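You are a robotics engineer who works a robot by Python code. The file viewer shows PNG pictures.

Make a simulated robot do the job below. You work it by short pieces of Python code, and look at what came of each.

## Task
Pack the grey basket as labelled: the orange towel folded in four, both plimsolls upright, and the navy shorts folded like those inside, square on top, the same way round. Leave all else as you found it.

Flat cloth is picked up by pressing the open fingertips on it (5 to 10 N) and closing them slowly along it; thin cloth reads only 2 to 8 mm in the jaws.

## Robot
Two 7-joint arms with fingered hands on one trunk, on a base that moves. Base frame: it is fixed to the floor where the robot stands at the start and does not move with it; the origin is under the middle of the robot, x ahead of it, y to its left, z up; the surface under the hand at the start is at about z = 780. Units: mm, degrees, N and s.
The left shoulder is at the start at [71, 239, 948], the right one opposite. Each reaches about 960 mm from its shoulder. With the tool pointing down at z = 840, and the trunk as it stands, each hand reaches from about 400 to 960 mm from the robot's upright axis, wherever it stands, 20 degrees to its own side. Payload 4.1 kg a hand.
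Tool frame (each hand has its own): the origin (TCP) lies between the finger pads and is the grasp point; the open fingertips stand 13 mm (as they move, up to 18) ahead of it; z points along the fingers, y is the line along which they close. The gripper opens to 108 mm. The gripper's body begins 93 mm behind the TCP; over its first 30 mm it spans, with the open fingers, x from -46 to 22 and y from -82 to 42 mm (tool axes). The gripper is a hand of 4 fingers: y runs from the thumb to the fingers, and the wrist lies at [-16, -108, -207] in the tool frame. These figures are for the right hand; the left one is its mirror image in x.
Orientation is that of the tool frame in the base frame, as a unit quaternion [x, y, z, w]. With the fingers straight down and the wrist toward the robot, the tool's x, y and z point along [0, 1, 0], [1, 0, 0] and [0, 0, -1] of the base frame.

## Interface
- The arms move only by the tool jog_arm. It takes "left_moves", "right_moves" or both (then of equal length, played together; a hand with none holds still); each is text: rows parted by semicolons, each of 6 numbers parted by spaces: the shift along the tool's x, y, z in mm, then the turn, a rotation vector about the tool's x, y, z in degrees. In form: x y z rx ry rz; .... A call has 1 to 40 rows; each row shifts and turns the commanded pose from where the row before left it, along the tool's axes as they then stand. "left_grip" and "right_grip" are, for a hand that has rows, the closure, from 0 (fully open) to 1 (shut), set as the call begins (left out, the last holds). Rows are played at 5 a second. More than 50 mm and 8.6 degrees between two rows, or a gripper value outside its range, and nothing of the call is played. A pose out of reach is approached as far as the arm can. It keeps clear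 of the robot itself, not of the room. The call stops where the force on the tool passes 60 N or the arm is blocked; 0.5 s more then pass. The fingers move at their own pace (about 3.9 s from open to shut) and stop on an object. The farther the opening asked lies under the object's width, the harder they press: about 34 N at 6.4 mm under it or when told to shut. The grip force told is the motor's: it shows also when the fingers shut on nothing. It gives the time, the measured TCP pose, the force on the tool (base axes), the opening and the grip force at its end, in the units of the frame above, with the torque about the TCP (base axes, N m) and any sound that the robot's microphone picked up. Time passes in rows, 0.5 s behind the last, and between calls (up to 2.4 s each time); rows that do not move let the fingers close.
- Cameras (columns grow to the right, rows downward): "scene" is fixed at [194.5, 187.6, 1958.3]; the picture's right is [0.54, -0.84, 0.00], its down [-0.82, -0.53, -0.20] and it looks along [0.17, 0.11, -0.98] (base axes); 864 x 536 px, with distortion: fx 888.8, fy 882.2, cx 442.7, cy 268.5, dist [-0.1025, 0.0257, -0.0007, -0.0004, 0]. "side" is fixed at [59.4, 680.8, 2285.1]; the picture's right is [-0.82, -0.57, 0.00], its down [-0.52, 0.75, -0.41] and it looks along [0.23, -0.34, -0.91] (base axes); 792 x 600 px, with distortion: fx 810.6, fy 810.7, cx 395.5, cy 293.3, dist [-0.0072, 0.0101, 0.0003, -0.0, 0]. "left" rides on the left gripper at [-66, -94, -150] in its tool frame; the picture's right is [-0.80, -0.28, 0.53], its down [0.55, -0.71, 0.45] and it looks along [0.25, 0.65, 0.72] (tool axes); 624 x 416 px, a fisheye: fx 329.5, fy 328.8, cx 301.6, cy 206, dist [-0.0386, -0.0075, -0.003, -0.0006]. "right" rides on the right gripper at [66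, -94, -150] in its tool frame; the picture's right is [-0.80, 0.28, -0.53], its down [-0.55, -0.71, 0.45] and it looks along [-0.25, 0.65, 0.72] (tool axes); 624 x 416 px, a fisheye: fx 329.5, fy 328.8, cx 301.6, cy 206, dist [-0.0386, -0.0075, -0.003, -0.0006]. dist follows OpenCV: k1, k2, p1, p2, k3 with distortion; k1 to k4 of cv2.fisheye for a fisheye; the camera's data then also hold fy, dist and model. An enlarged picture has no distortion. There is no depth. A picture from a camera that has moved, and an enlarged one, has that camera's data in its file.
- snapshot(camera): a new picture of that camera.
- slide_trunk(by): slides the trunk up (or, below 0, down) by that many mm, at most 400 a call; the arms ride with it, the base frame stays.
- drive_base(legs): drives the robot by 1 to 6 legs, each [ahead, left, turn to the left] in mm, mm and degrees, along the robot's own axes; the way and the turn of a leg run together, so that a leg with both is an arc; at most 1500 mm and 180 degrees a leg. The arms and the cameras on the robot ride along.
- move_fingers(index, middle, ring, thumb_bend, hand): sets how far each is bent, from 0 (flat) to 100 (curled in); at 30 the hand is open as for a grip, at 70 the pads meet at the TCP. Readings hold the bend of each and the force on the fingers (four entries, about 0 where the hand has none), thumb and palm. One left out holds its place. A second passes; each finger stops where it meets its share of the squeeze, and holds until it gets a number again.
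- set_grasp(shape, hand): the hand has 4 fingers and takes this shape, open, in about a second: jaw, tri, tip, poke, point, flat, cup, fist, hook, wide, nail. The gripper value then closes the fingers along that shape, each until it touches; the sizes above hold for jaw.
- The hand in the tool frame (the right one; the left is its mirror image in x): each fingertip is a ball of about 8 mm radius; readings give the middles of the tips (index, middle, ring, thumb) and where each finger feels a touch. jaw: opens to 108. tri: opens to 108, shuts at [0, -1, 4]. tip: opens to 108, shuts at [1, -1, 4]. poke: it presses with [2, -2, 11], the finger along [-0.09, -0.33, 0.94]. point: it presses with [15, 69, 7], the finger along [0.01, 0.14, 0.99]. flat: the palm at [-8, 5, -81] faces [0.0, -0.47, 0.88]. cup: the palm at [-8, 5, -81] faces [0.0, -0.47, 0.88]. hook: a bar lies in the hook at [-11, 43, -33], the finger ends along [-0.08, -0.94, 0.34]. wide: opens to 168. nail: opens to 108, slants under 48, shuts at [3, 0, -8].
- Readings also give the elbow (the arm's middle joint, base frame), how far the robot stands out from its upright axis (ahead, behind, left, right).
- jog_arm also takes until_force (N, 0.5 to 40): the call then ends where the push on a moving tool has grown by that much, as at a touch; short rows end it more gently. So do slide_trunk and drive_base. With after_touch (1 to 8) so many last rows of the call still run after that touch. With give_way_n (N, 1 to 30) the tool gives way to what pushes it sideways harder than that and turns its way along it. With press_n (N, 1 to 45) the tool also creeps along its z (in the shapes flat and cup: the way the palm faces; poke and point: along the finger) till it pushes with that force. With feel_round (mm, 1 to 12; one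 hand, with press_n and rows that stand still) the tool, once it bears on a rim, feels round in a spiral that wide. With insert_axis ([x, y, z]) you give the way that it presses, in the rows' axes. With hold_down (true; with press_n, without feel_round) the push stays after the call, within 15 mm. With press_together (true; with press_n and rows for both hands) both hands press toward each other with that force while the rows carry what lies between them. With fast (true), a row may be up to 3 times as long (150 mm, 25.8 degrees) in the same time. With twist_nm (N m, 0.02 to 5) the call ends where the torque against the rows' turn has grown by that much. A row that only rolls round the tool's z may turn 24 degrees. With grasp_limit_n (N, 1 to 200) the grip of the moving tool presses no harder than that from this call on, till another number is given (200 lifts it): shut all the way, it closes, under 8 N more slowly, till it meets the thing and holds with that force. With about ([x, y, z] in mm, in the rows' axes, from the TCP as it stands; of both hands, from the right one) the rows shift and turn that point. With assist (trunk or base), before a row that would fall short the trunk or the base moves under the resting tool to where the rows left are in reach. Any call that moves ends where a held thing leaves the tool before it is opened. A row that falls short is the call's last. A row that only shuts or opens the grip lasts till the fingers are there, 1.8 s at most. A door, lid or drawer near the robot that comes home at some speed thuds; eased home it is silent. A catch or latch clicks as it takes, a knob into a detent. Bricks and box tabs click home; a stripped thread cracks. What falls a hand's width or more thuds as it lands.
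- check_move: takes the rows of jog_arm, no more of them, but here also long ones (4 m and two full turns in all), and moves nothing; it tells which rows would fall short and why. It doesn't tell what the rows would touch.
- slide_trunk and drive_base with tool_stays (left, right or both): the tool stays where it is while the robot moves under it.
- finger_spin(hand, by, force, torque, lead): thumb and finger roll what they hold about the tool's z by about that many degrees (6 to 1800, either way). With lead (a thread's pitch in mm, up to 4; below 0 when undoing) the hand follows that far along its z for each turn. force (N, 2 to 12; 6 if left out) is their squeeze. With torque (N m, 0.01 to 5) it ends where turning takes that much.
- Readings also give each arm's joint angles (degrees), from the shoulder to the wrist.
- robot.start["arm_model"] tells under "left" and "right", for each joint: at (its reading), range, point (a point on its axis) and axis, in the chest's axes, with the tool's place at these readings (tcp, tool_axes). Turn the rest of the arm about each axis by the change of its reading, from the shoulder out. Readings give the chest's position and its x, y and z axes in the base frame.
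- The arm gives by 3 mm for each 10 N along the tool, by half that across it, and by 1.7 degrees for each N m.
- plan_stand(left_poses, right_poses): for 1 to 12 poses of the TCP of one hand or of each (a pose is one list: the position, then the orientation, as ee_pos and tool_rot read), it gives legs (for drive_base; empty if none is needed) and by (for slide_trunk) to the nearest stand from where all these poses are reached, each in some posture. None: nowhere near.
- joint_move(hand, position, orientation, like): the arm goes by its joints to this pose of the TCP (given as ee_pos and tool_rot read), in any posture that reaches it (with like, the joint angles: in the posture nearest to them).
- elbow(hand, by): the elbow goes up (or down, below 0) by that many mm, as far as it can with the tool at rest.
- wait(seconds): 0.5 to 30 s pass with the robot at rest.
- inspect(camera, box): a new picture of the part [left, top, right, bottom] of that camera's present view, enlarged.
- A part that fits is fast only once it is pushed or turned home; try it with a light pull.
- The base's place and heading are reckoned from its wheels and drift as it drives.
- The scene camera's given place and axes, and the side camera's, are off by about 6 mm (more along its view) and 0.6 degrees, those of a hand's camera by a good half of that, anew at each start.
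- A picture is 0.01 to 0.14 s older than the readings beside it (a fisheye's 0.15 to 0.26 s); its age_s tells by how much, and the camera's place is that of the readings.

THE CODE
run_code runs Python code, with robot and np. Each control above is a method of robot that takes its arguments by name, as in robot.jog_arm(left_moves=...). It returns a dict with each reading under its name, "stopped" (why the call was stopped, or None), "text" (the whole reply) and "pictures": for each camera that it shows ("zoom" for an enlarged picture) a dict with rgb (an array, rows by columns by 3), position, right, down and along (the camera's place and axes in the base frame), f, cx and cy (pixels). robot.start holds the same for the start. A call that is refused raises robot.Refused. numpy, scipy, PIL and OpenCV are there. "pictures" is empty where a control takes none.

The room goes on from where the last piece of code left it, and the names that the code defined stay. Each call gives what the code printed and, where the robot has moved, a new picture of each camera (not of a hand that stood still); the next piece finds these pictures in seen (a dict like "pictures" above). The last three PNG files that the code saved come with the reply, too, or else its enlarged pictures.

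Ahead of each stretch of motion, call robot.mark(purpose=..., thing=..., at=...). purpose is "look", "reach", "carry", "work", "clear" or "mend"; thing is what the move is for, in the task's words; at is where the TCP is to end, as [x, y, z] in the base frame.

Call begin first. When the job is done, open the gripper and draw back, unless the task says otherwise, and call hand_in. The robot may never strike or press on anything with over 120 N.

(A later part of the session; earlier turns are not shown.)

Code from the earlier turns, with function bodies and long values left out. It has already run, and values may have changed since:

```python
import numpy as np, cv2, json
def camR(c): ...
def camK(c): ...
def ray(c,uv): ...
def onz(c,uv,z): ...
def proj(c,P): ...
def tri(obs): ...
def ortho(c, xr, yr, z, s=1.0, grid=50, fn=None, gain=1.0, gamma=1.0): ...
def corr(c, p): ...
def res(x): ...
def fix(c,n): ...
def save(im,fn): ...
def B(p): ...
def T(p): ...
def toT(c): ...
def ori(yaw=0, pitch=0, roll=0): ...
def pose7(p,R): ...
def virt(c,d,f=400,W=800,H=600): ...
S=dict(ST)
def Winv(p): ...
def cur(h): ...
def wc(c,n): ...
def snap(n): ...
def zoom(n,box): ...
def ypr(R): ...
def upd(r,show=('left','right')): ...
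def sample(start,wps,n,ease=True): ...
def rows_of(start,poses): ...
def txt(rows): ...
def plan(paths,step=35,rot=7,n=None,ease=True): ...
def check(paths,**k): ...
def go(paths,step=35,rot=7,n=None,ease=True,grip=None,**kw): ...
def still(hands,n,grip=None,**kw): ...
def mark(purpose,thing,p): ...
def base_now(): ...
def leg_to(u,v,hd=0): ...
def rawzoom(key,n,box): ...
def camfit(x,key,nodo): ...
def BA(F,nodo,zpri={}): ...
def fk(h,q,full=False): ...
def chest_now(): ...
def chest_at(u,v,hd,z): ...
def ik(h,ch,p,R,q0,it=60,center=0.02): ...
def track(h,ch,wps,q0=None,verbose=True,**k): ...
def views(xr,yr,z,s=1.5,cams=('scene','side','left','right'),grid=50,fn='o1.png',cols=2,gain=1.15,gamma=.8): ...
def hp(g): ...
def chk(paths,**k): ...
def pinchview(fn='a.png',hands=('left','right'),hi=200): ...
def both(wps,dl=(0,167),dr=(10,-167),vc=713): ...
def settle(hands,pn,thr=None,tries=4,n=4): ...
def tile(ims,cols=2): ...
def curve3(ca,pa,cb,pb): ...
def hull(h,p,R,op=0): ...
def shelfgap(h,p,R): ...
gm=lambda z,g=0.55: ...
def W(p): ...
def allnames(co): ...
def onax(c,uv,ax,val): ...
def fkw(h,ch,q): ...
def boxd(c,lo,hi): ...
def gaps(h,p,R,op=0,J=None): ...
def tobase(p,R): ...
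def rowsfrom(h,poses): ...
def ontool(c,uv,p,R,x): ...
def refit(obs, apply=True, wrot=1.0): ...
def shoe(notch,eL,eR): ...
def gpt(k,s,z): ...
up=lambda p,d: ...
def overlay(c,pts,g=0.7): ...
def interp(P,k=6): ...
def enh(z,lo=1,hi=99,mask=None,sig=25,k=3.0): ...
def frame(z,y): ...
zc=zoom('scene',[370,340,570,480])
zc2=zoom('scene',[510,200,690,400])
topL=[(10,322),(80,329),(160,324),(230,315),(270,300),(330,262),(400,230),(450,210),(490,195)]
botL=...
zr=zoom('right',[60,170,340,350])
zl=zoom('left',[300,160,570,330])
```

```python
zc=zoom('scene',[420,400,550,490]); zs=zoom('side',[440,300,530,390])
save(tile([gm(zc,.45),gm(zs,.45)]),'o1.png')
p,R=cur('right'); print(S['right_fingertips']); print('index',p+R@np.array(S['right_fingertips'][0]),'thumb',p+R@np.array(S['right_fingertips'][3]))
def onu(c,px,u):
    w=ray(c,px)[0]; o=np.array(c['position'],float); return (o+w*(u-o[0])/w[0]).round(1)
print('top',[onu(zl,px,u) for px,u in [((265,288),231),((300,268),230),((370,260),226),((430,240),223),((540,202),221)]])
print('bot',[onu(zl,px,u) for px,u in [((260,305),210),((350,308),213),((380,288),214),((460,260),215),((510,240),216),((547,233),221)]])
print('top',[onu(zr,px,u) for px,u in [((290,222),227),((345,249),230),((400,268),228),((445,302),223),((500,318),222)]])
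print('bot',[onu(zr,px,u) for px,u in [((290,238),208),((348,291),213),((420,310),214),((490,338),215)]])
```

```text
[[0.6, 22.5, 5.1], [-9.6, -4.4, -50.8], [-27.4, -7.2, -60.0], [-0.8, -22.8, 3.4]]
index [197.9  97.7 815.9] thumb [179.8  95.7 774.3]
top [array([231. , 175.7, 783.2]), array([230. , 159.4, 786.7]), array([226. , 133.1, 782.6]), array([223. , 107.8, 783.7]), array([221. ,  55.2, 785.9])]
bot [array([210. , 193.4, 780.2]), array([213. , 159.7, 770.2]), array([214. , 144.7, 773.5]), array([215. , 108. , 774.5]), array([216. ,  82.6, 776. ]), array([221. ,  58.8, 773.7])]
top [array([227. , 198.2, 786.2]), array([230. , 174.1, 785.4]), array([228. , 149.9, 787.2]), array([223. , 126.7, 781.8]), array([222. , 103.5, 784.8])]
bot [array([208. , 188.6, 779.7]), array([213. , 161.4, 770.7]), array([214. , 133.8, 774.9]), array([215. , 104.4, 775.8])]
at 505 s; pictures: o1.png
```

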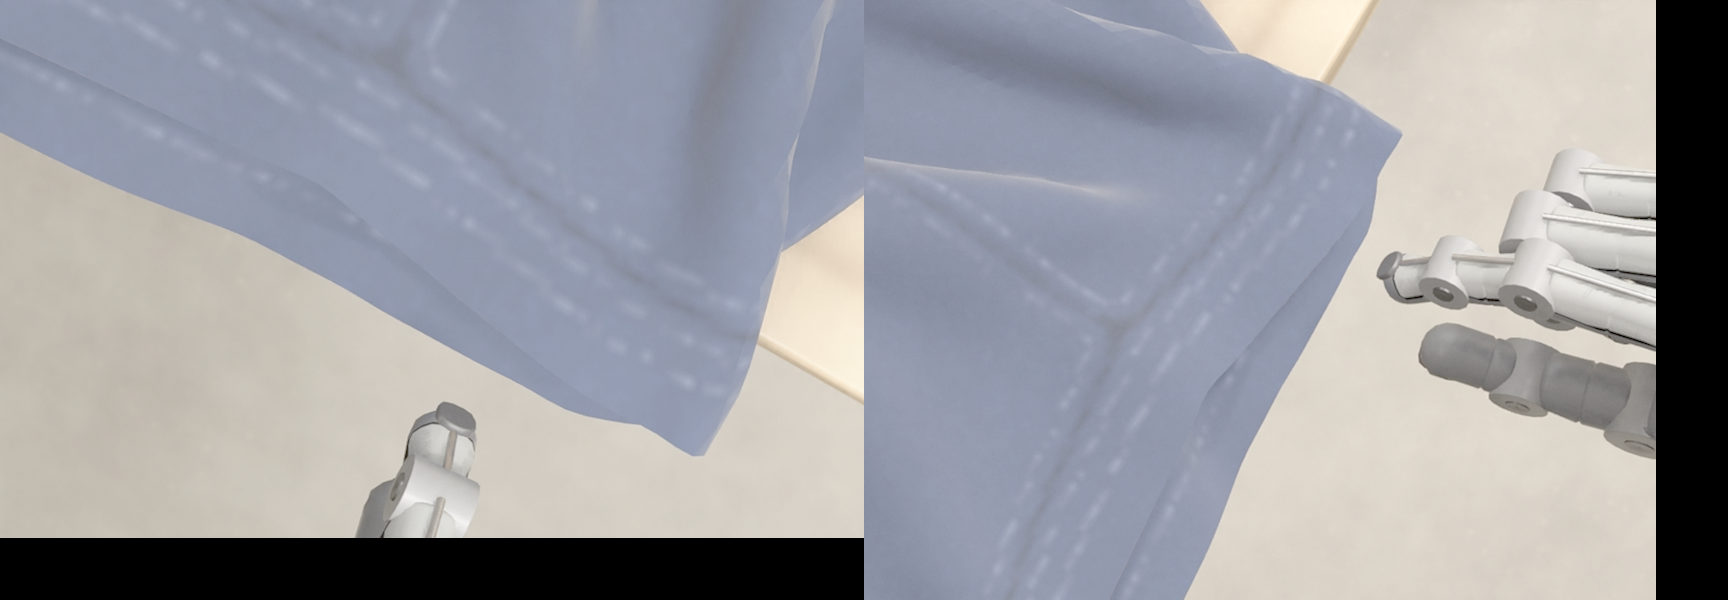

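```python
it=np.array(S['right_fingertips'][0]); p,R=cur('right'); tip=p+R@it
print(proj(zc,tip),proj(zs,tip))
def bytip(c,R,it=it): return (np.array(c,float)-R@it,R)
Rt=ori(0,96,8)
paths={'right':[bytip((208,130,805),ori(0,84,10)),bytip((217,146,790),Rt),bytip((218.5,147,771.5),Rt)]}
chk(paths,step=10,rot=5)
mark('mend','navy shorts',paths['right'][-1][0])
r=go(paths,step=10,rot=5)
zc=zoom('scene',[410,400,540,490]); zl=zoom('left',[380,170,570,310]); zr=zoom('right',[180,160,380,330])
save(gm(zc,.45),'o1.png'); save(tile([gm(zl,.5),gm(zr,.5)]),'o2.png')
```

```text
[[445.4 431.8]] [[536.4 280.6]]
13 rows: ['every row is in reach']
t 508.6 stopped: None
  > right joints allow a turn about the tool's z of: [50.0, -100.0]
  right [216.  146.  748.5] ypr [-175.7   83.9 -176.2] F [2.3, -1.2, -2.6] open 29.7 gf 0.0 ff [0.1, 0.0, 0.0, 0.0, 0.1, 0.0] elb [ -61. -170.  791.]
at 509 s; pictures: scene, right, side, o1.png, o2.png
```

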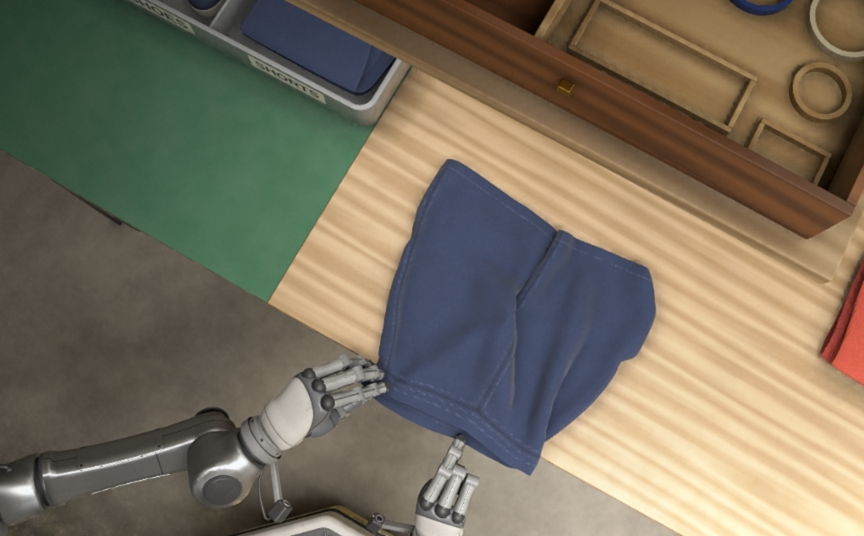

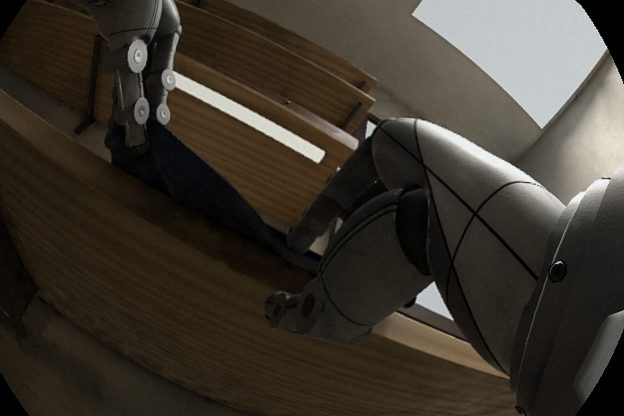

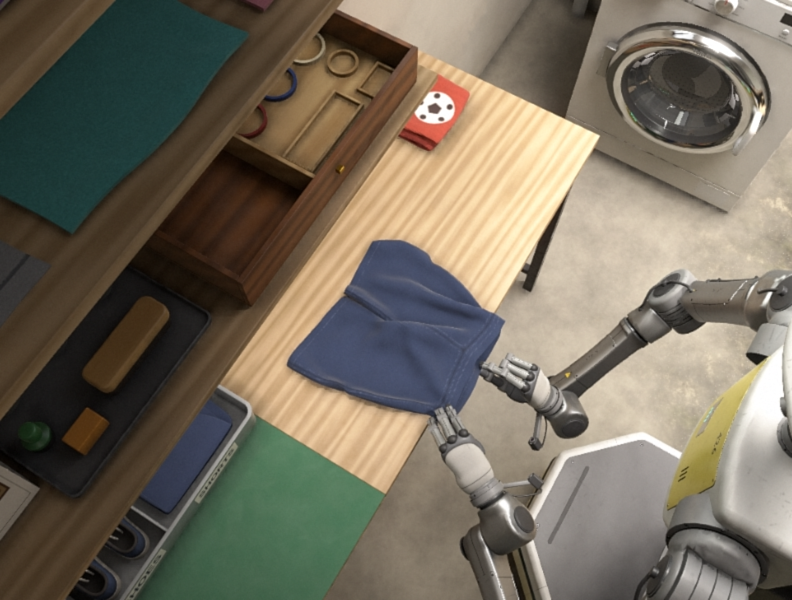

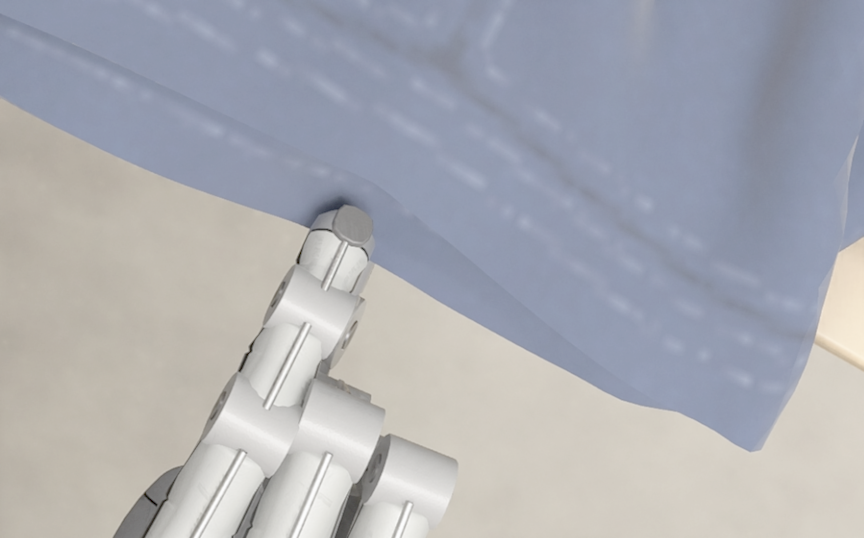

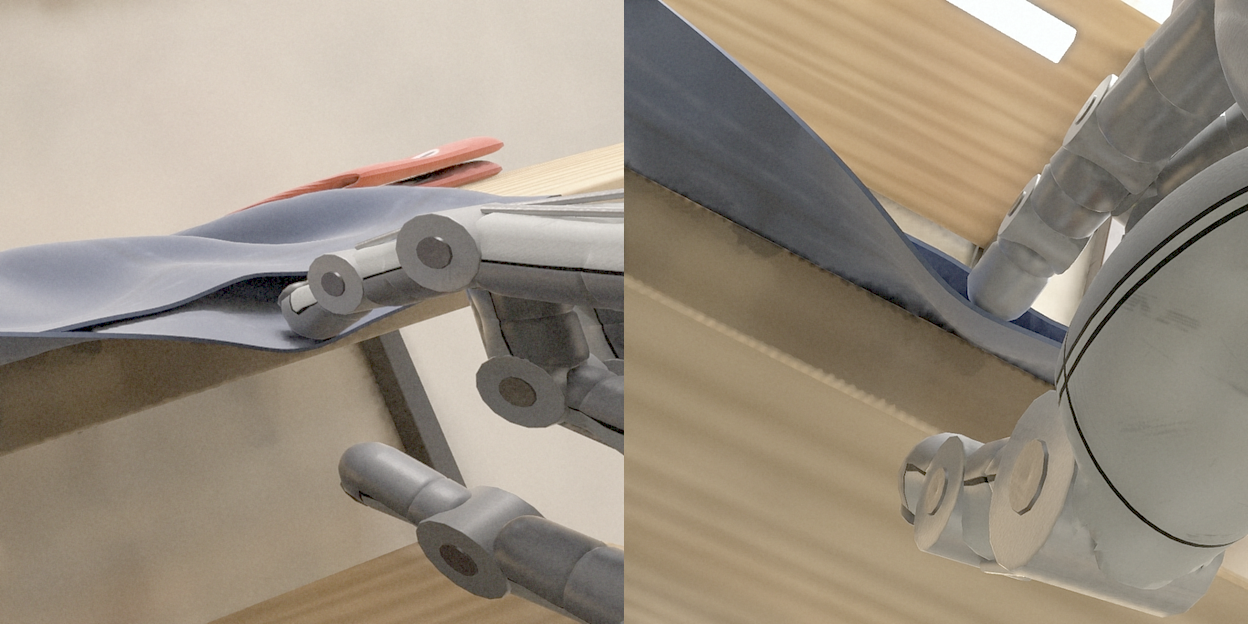

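```python
Rt=ori(0,98,8)
paths={'right':[bytip((221,146,766.5),Rt),bytip((230,138,765.5),Rt),bytip((231,112,765),Rt),bytip((231,90,765),Rt)]}
r=go(paths,step=9,rot=5)
zc=zoom('scene',[440,410,560,500]); zl=zoom('left',[420,170,590,300]); zr=zoom('right',[200,170,380,330])
save(gm(zc,.45),'o1.png'); save(tile([gm(zl,.5),gm(zr,.42)]),'o2.png')
```

```text
t 511.4 stopped: None
  > right joints allow a turn about the tool's z of: [40.0, -110.0]
  right [229.   89.1 742.7] ypr [ 177.7   82.2 -169.6] F [2.7, -1.5, -1.8] open 29.7 gf 0.0 ff [0.0, 0.0, 0.0, 0.0, 0.0, 0.1] elb [ -61. -206.  804.]
at 511 s; pictures: scene, right, side, o1.png, o2.png
```

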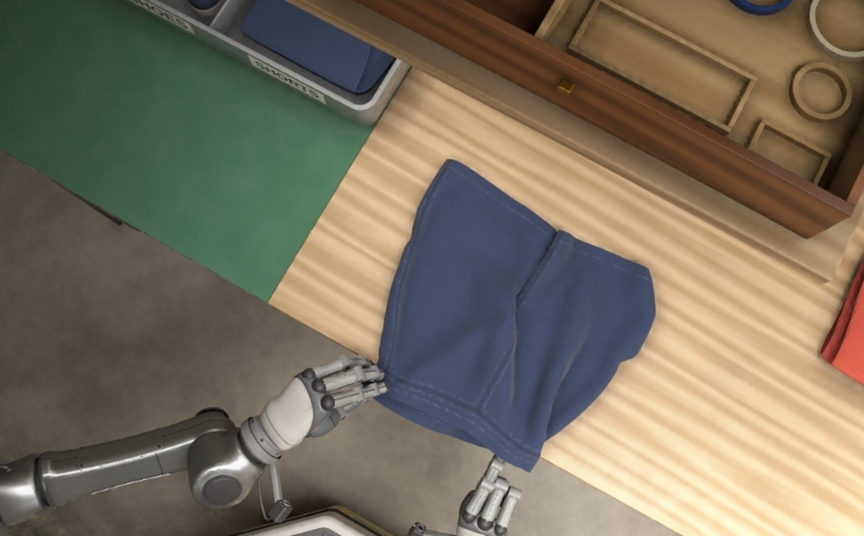

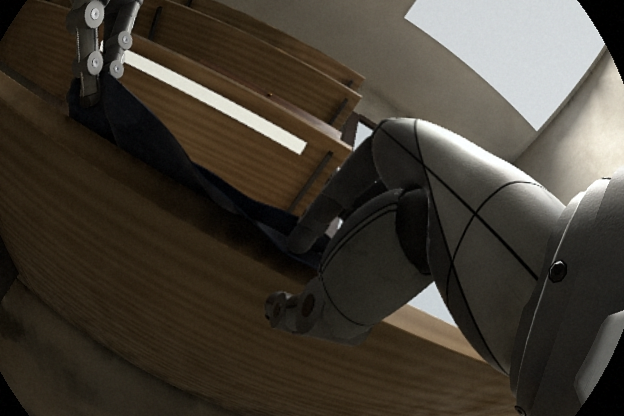

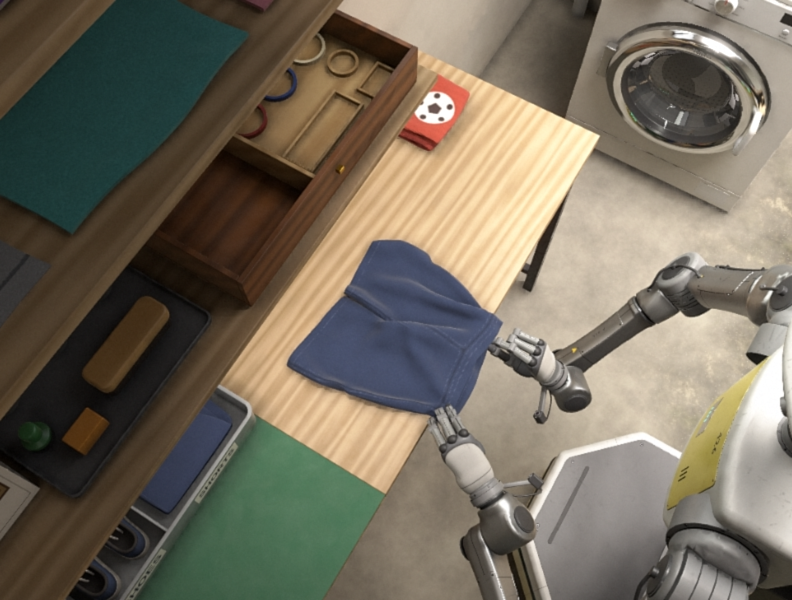

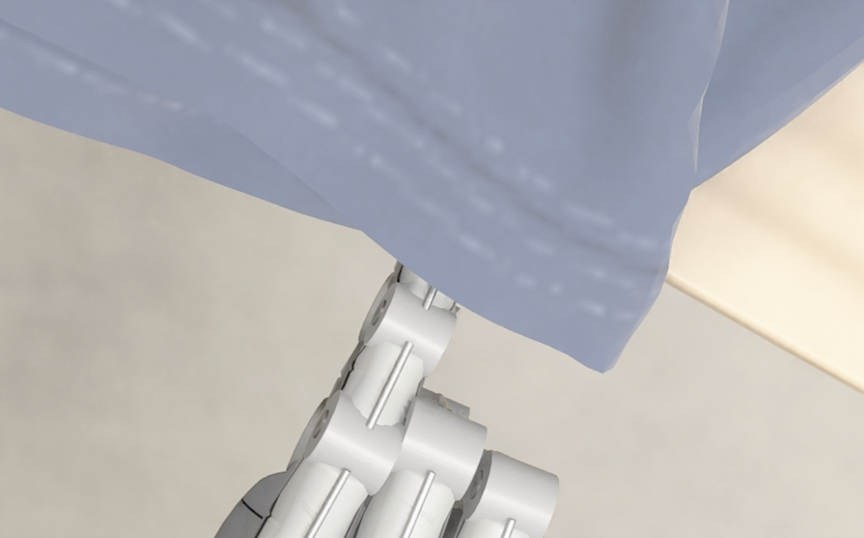

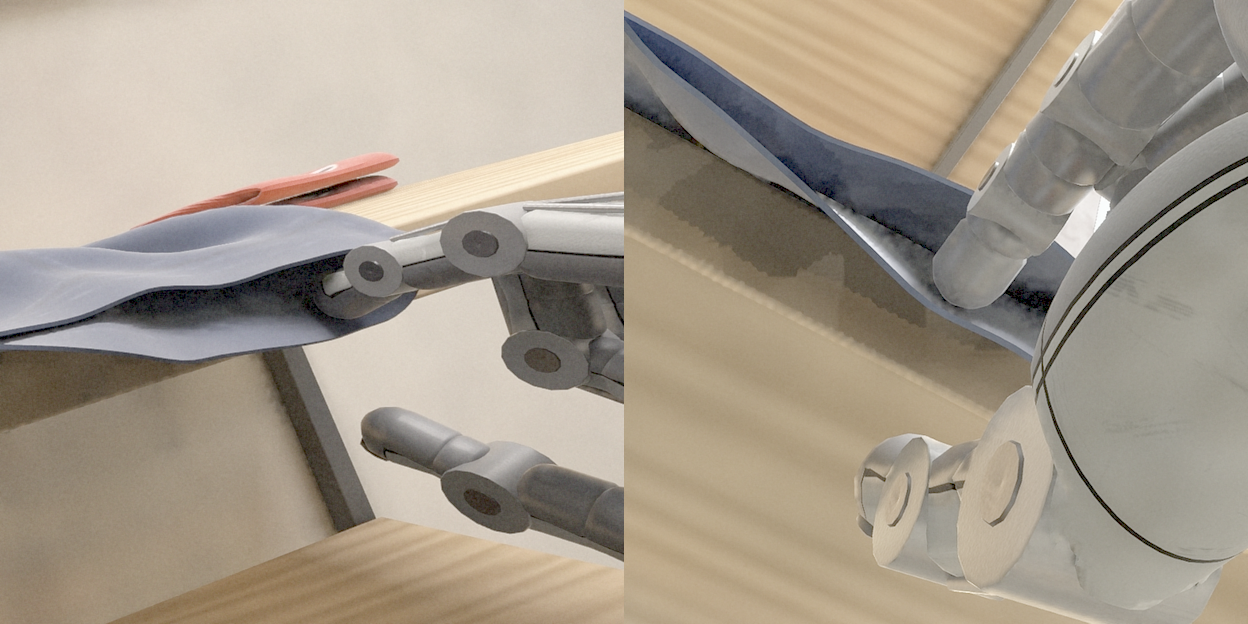

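```python
pr,Rr=cur('right')
itc=np.array([2.8,4.3,5.2]); pf=np.array([233,90,778.])-Rt@itc; print(pf,pr)
poses=[(pr+(pf-pr)*f,Rt) for f in (0.42,0.65,0.82,0.94,1,1,1)]
r=upd(robot.jog_arm(right_moves=rowsfrom('right',poses),right_grip=1.0,grasp_limit_n=14),('right',))
zc=zoom('scene',[440,410,560,500]); zl=zoom('left',[420,170,590,300]); zr=zoom('right',[200,190,380,350])
save(gm(zc,.45),'o1.png'); save(tile([gm(zl,.5),gm(zr,.42)]),'o2.png')
```

```text
[228.9  86.5 773.1] [229.   89.1 742.7]
t 513.3 stopped: None
  > right joints allow a turn about the tool's z of: [50.0, -100.0]
  right [229.3  86.3 772.8] ypr [ 179.6   81.8 -171.5] F [3.0, -1.9, -2.5] open 0.0 gf 13.4 ff [0.0, 0.0, 0.1, 0.0, 0.1, 0.0] elb [ -58. -223.  813.]
at 514 s; pictures: scene, right, side, o1.png, o2.png
```

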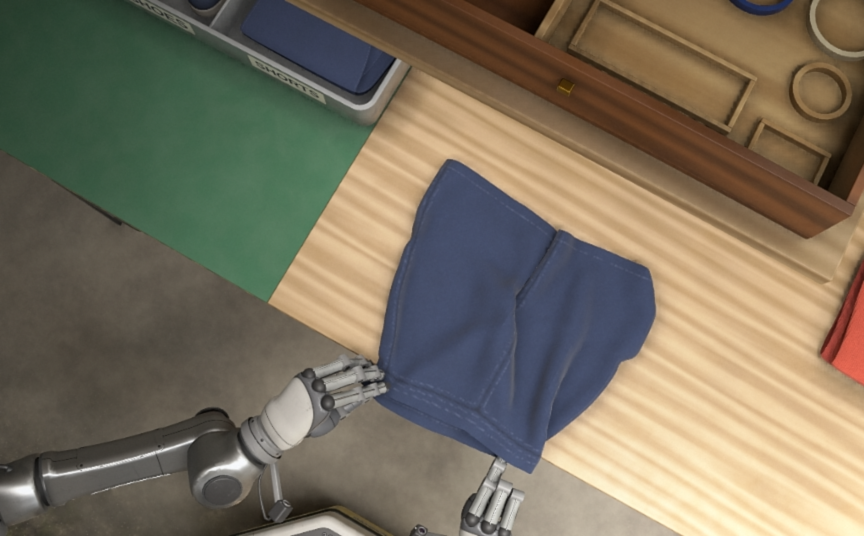

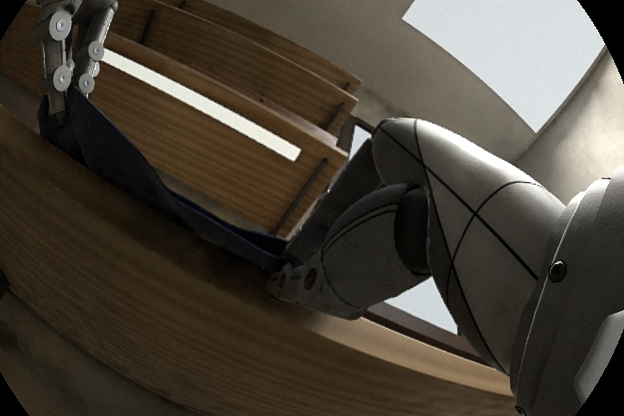

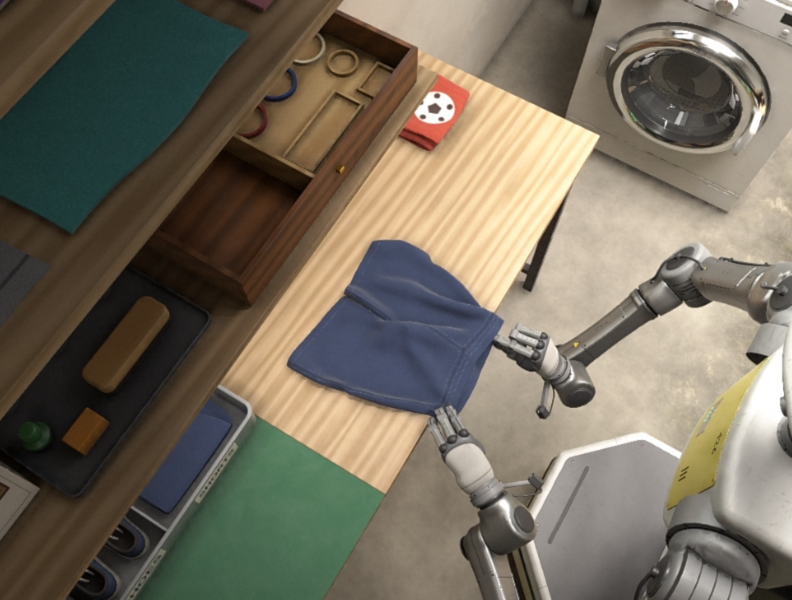

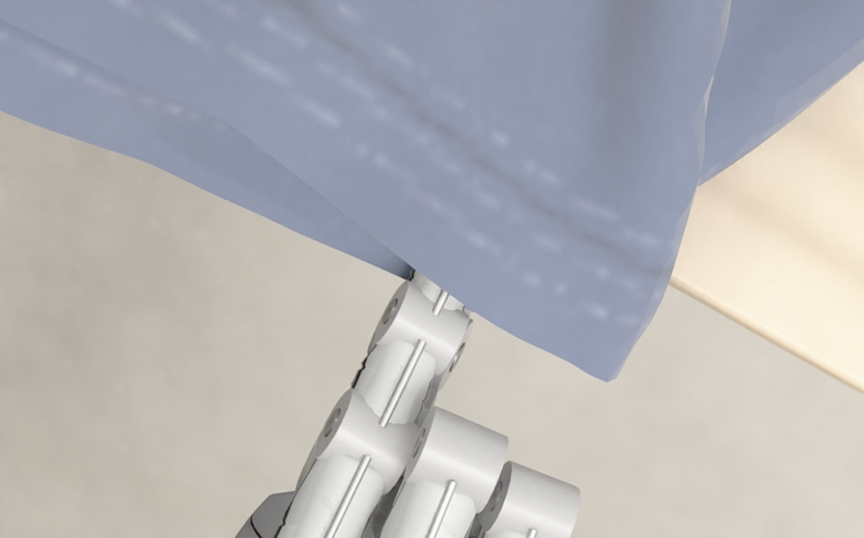

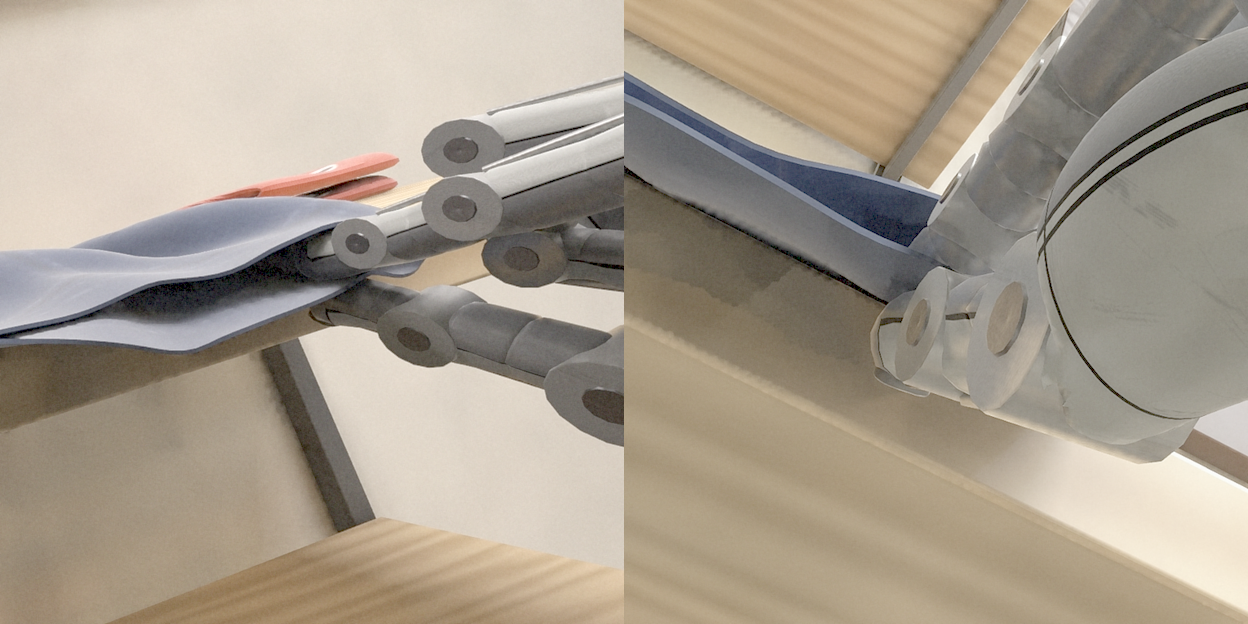

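```python
pl,Rl=cur('left')
r=still(['left'],2,grip=0.68)
mark('mend','navy shorts',(180,235,800))
r=go({'left':[(np.array([208,282,799.]),ori(0,63,-31)),(np.array([182,268,799.]),ori(0,70,-28)),(np.array([178,235,798.]),ori(0,76,-25))]},step=13)
c=views((170,400),(0,360),785,s=2.4,cams=('scene','side'),fn='o1.png',gamma=.55)
zr=zoom('right',[60,90,330,300]); zl=zoom('left',[200,180,520,380]); save(tile([gm(zr,.45),gm(zl,.5)]),'o2.png')
print(S['left_fingertips'])
```

```text
t 515.5 stopped: None
  > left joints allow a turn about the tool's z of: [230.0, -100.0]
  left [231.5 276.6 799.8] ypr [  0.4  59.8 -31.4] F [1.6, 3.6, 5.2] open 35.3 gf 0.1 ff [0.0, 0.1, 0.1, 0.0, 0.0, 0.0] elb [-181.  650.  831.]
t 518.4 stopped: None
  > left joints allow a turn about the tool's z of: [260.0, -100.0]
  left [178.8 235.2 797.1] ypr [ -2.3  76.1 -23. ] F [3.2, 4.3, 3.2] open 35.3 gf 0.1 ff [0.0, 0.1, 0.0, 0.1, 0.0, 0.1] elb [-200.  614.  803.]
[[-8.9, 25.2, 3.8], [9.9, 25.1, 4.3], [26.6, 24.6, 0.3], [2.5, -25.3, 3.1]]
at 518 s; pictures: scene, left, side, o1.png, o2.png
```

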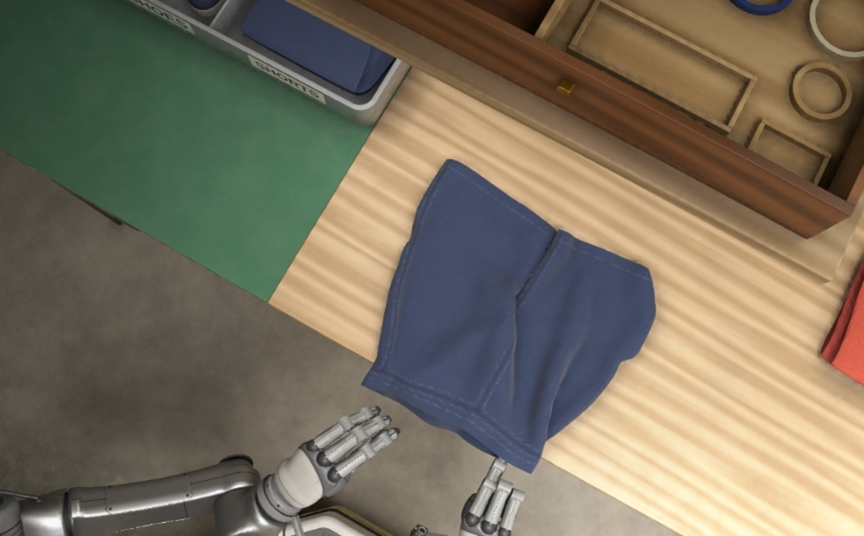

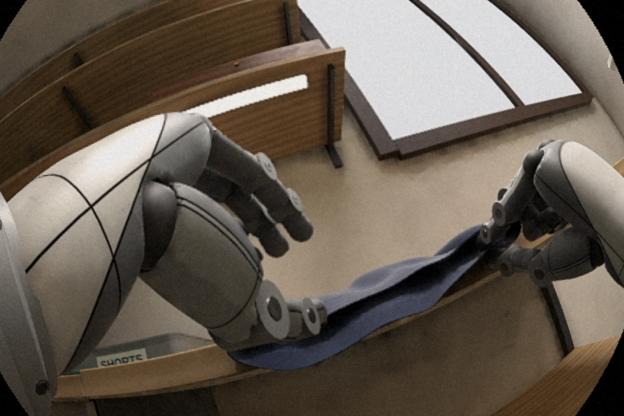

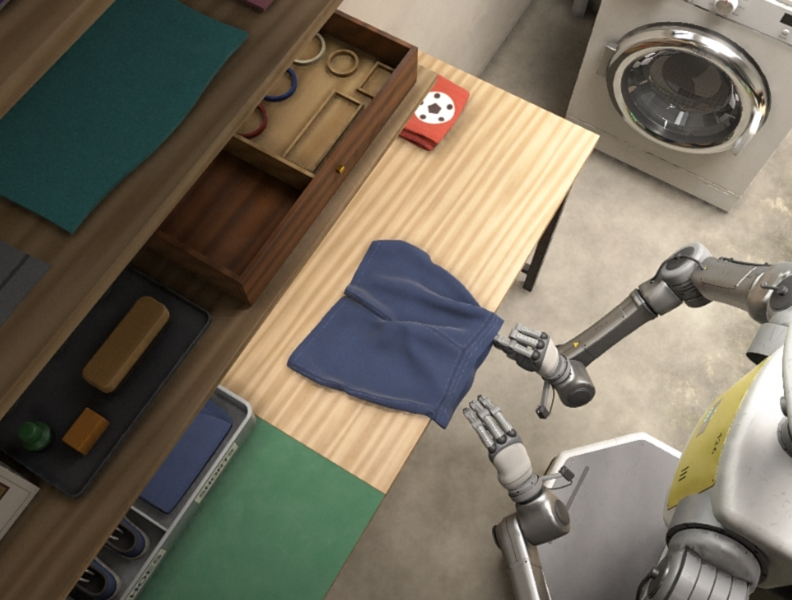

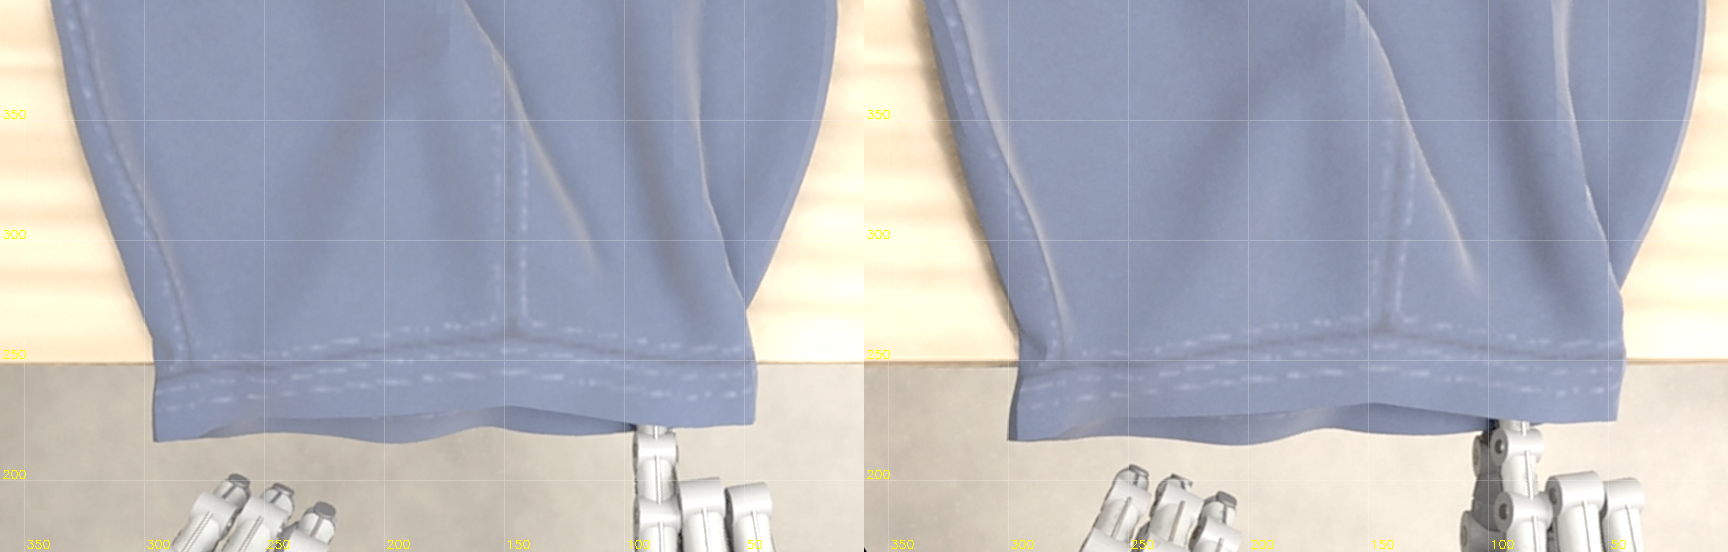

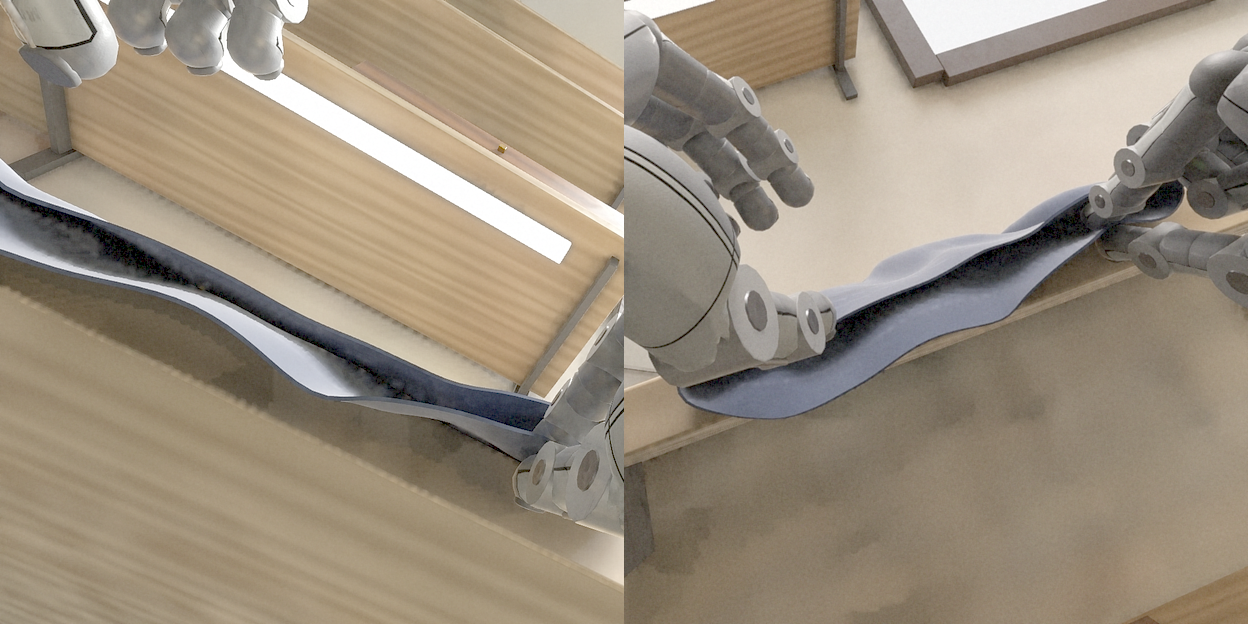

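```python
print('top',[onu(zl,px,u) for px,u in [((75,390),219),((120,378),222),((215,320),225),((280,293),227),((350,258),229)]])
print('bot',[onu(zl,px,u) for px,u in [((55,395),217),((100,413),219),((160,417),220),((220,392),218),((290,348),216),((380,318),222)]])
zr=zoom('right',[0,40,200,240]); save(gm(zr,.45),'o1.png')
```

```text
top [array([219. , 291.2, 765.1]), array([222. , 272.6, 763.7]), array([225. , 226.4, 772.9]), array([227. , 194.2, 774.6]), array([229. , 156.4, 778.9])]
bot [array([217. , 299.1, 765.7]), array([219. , 283.4, 753.7]), array([220. , 260.8, 744.6]), array([218. , 234.8, 745.4]), array([216. , 201.7, 751.5]), array([222. , 159.3, 750.4])]
at 518 s; pictures: o1.png
```

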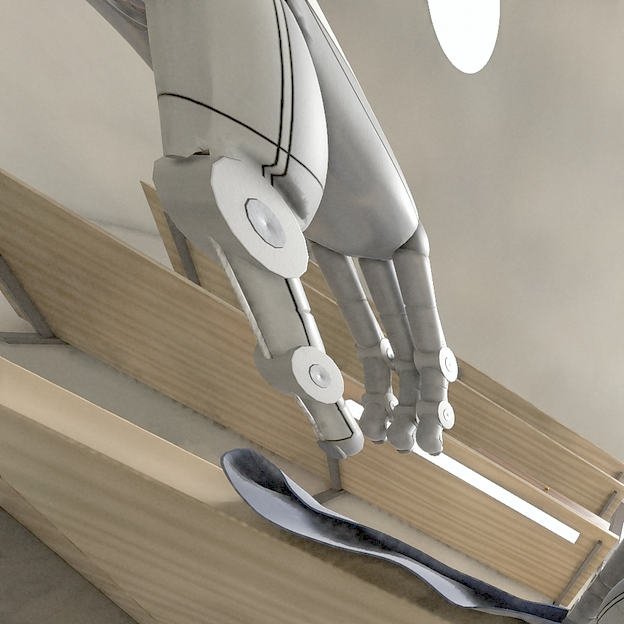

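```python
print('top',[onu(zr,px,u) for px,u in [((225,457),217),((250,450),218),((275,465),221),((300,492),224),((350,521),225),((400,545),227)]])
print('bot',[onu(zr,px,u) for px,u in [((230,480),218),((265,513),219),((300,535),220),((345,550),217),((380,557),216)]])
print(tri([(zr,(222,460)),(zl,(55,393))]), zl['position'],zr['position'])
c1=c['scene']; c2=c['side']
e=curve3(zr,[(230,480),(265,513),(300,535),(345,550),(380,557)],zl,[(55,395),(70,407),(100,413),(160,417),(220,392),(290,348),(330,332),(380,318)])
print(onz(c1,proj(c1,(217,296,785))[0],765),onz(c2,proj(c2,(217,299,785))[0],765))
```

```text
top [array([217. , 296.6, 763. ]), array([218. , 298.7, 776. ]), array([221. , 287.5, 777.4]), array([224. , 267.6, 770.9]), array([225. , 237.8, 769.7]), array([227. , 209.3, 772.5])]
bot [array([218. , 282.8, 752.5]), array([219. , 258.6, 745.2]), array([220. , 240.1, 743.6]), array([217. , 218.7, 745.5]), array([216. , 204.3, 750.5])]
(array([222.7, 301.3, 765.8]), [1.4, 1.4]) [  1.4 240.3 746.1] [ 82.5 127.9 657.9]
(230, 480) (array([233.6, 300.6, 763.4]), [0.0, 0.0])
(265, 513) (array([218.5, 258.1, 744.8]), [0.1, 0.1])
(300, 535) (array([222.3, 241.9, 745.1]), [0.1, 0.1])
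(345, 550) (array([220.1, 220.6, 747.8]), [0.4, 0.4])
(380, 557) (array([216.3, 204.3, 750.9]), [0.2, 0.2])
[217.2 298.  765. ] [218.7 294.  765. ]
at 518 s; pictures: none, as the robot has not moved
```

```python
th=np.array(S['left_fingertips'][3]); Rt=ori(0,95,-12)
paths={'left':[bytip((196,246,760),ori(0,88,-17),th),bytip((214,256,757),Rt,th),bytip((226,261,765),Rt,th),bytip((234,268,779),Rt,th),bytip((236,270,786),Rt,th)]}
chk(paths,step=9,rot=5)
mark('mend','navy shorts',paths['left'][-1][0])
r=go(paths,step=9,rot=5)
zr=zoom('right',[20,30,220,230]); zl=zoom('left',[200,200,400,380]); zc=zoom('scene',[330,340,450,440])
save(tile([gm(zr,.45),gm(zl,.5)]),'o2.png'); save(gm(zc,.45),'o1.png')
```

```text
20 rows: ['every row is in reach']
t 522.9 stopped: None
  > left joints allow a turn about the tool's z of: [150.0, -60.0]
  left [229.7 268.8 810.5] ypr [176.7  85.1 171.7] F [3.2, 3.1, 3.0] open 35.3 gf 0.1 ff [0.0, 0.0, 0.0, 0.0, 0.0, 0.1] elb [-165.  571.  784.]
at 523 s; pictures: scene, left, side, o2.png, o1.png
```

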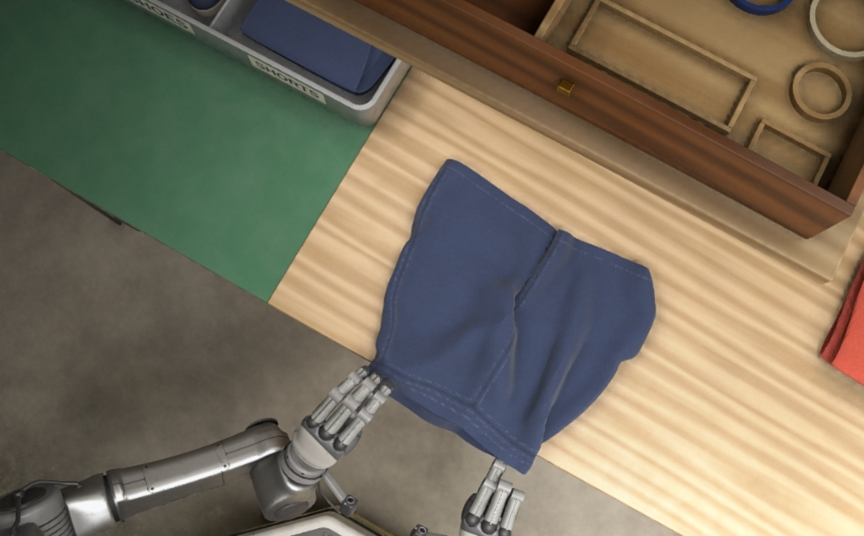

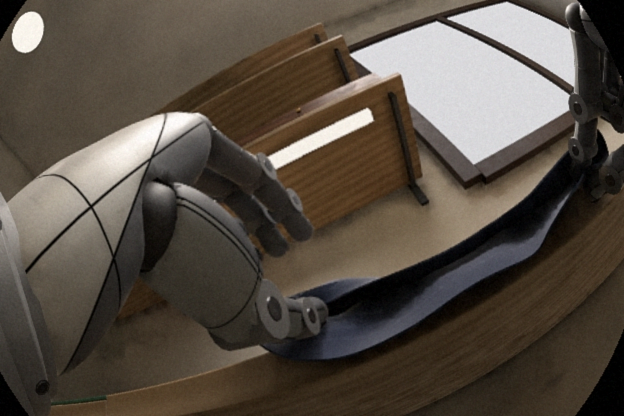

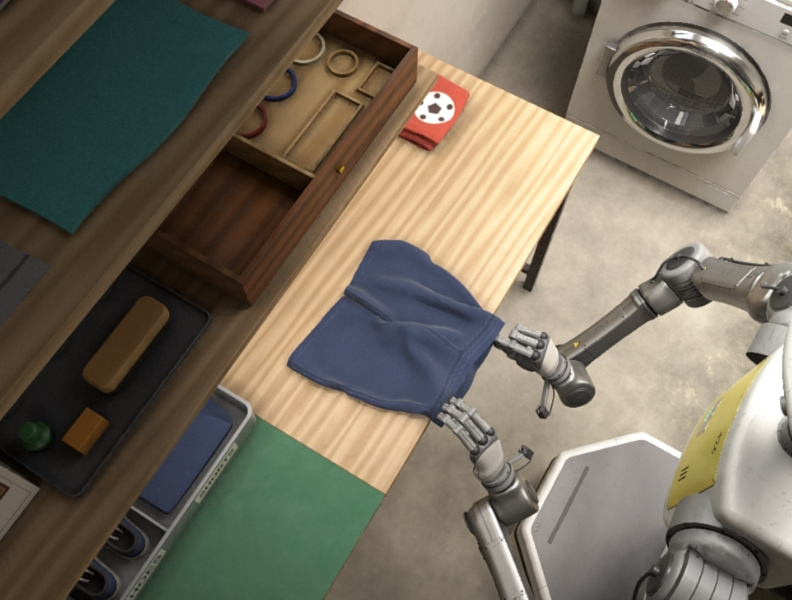

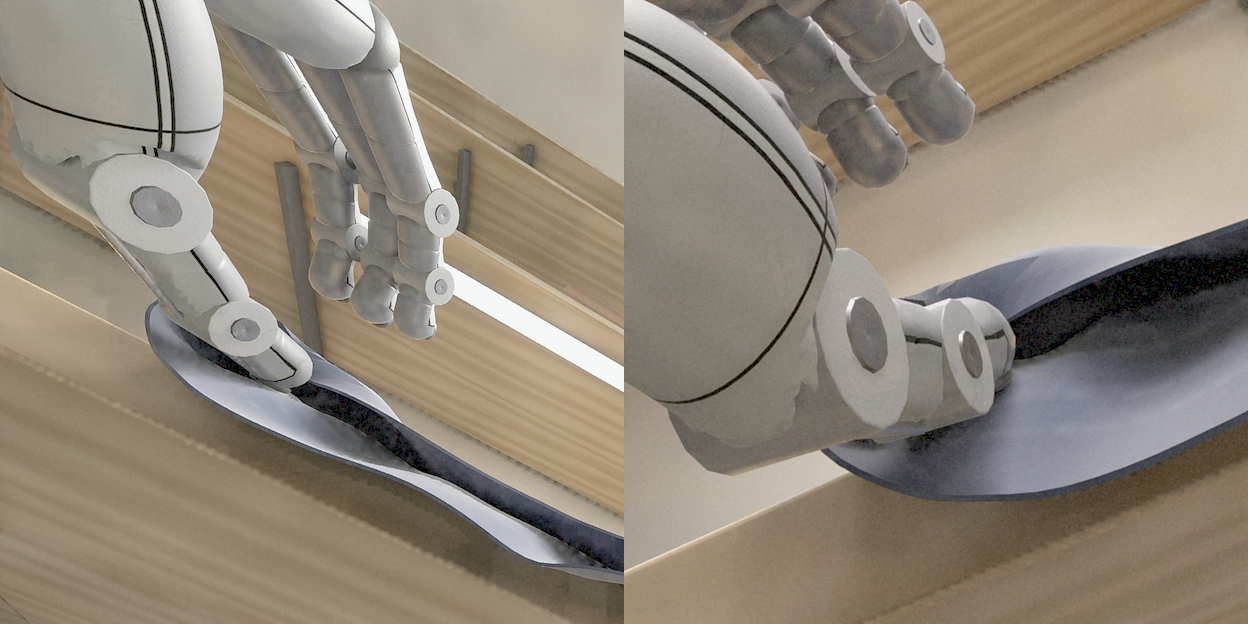

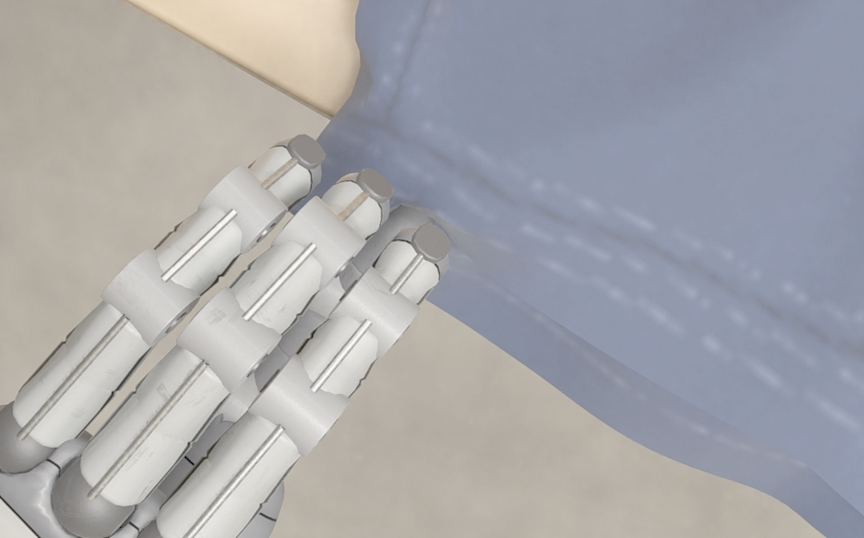

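```python
paths={'left':[bytip((226,270,775),Rt,th),bytip((222,270,760),Rt,th),bytip((230,270,750),Rt,th)]}
r=go(paths,step=9,rot=5)
zr=zoom('right',[20,60,220,260]); zl=zoom('left',[200,180,400,360]); zc=zoom('scene',[330,340,450,440])
save(tile([gm(zr,.45),gm(zl,.5)]),'o2.png'); save(gm(zc,.45),'o1.png')
```

```text
t 524.7 stopped: None
  > left joints allow a turn about the tool's z of: [150.0, -50.0]
  left [224.4 268.3 775.2] ypr [178.7  84.8 169. ] F [1.7, 4.8, 3.3] open 35.3 gf 0.0 ff [0.0, 0.1, 0.1, 0.1, 0.0, 0.1] elb [-165.  561.  780.]
at 525 s; pictures: scene, left, side, o2.png, o1.png
```

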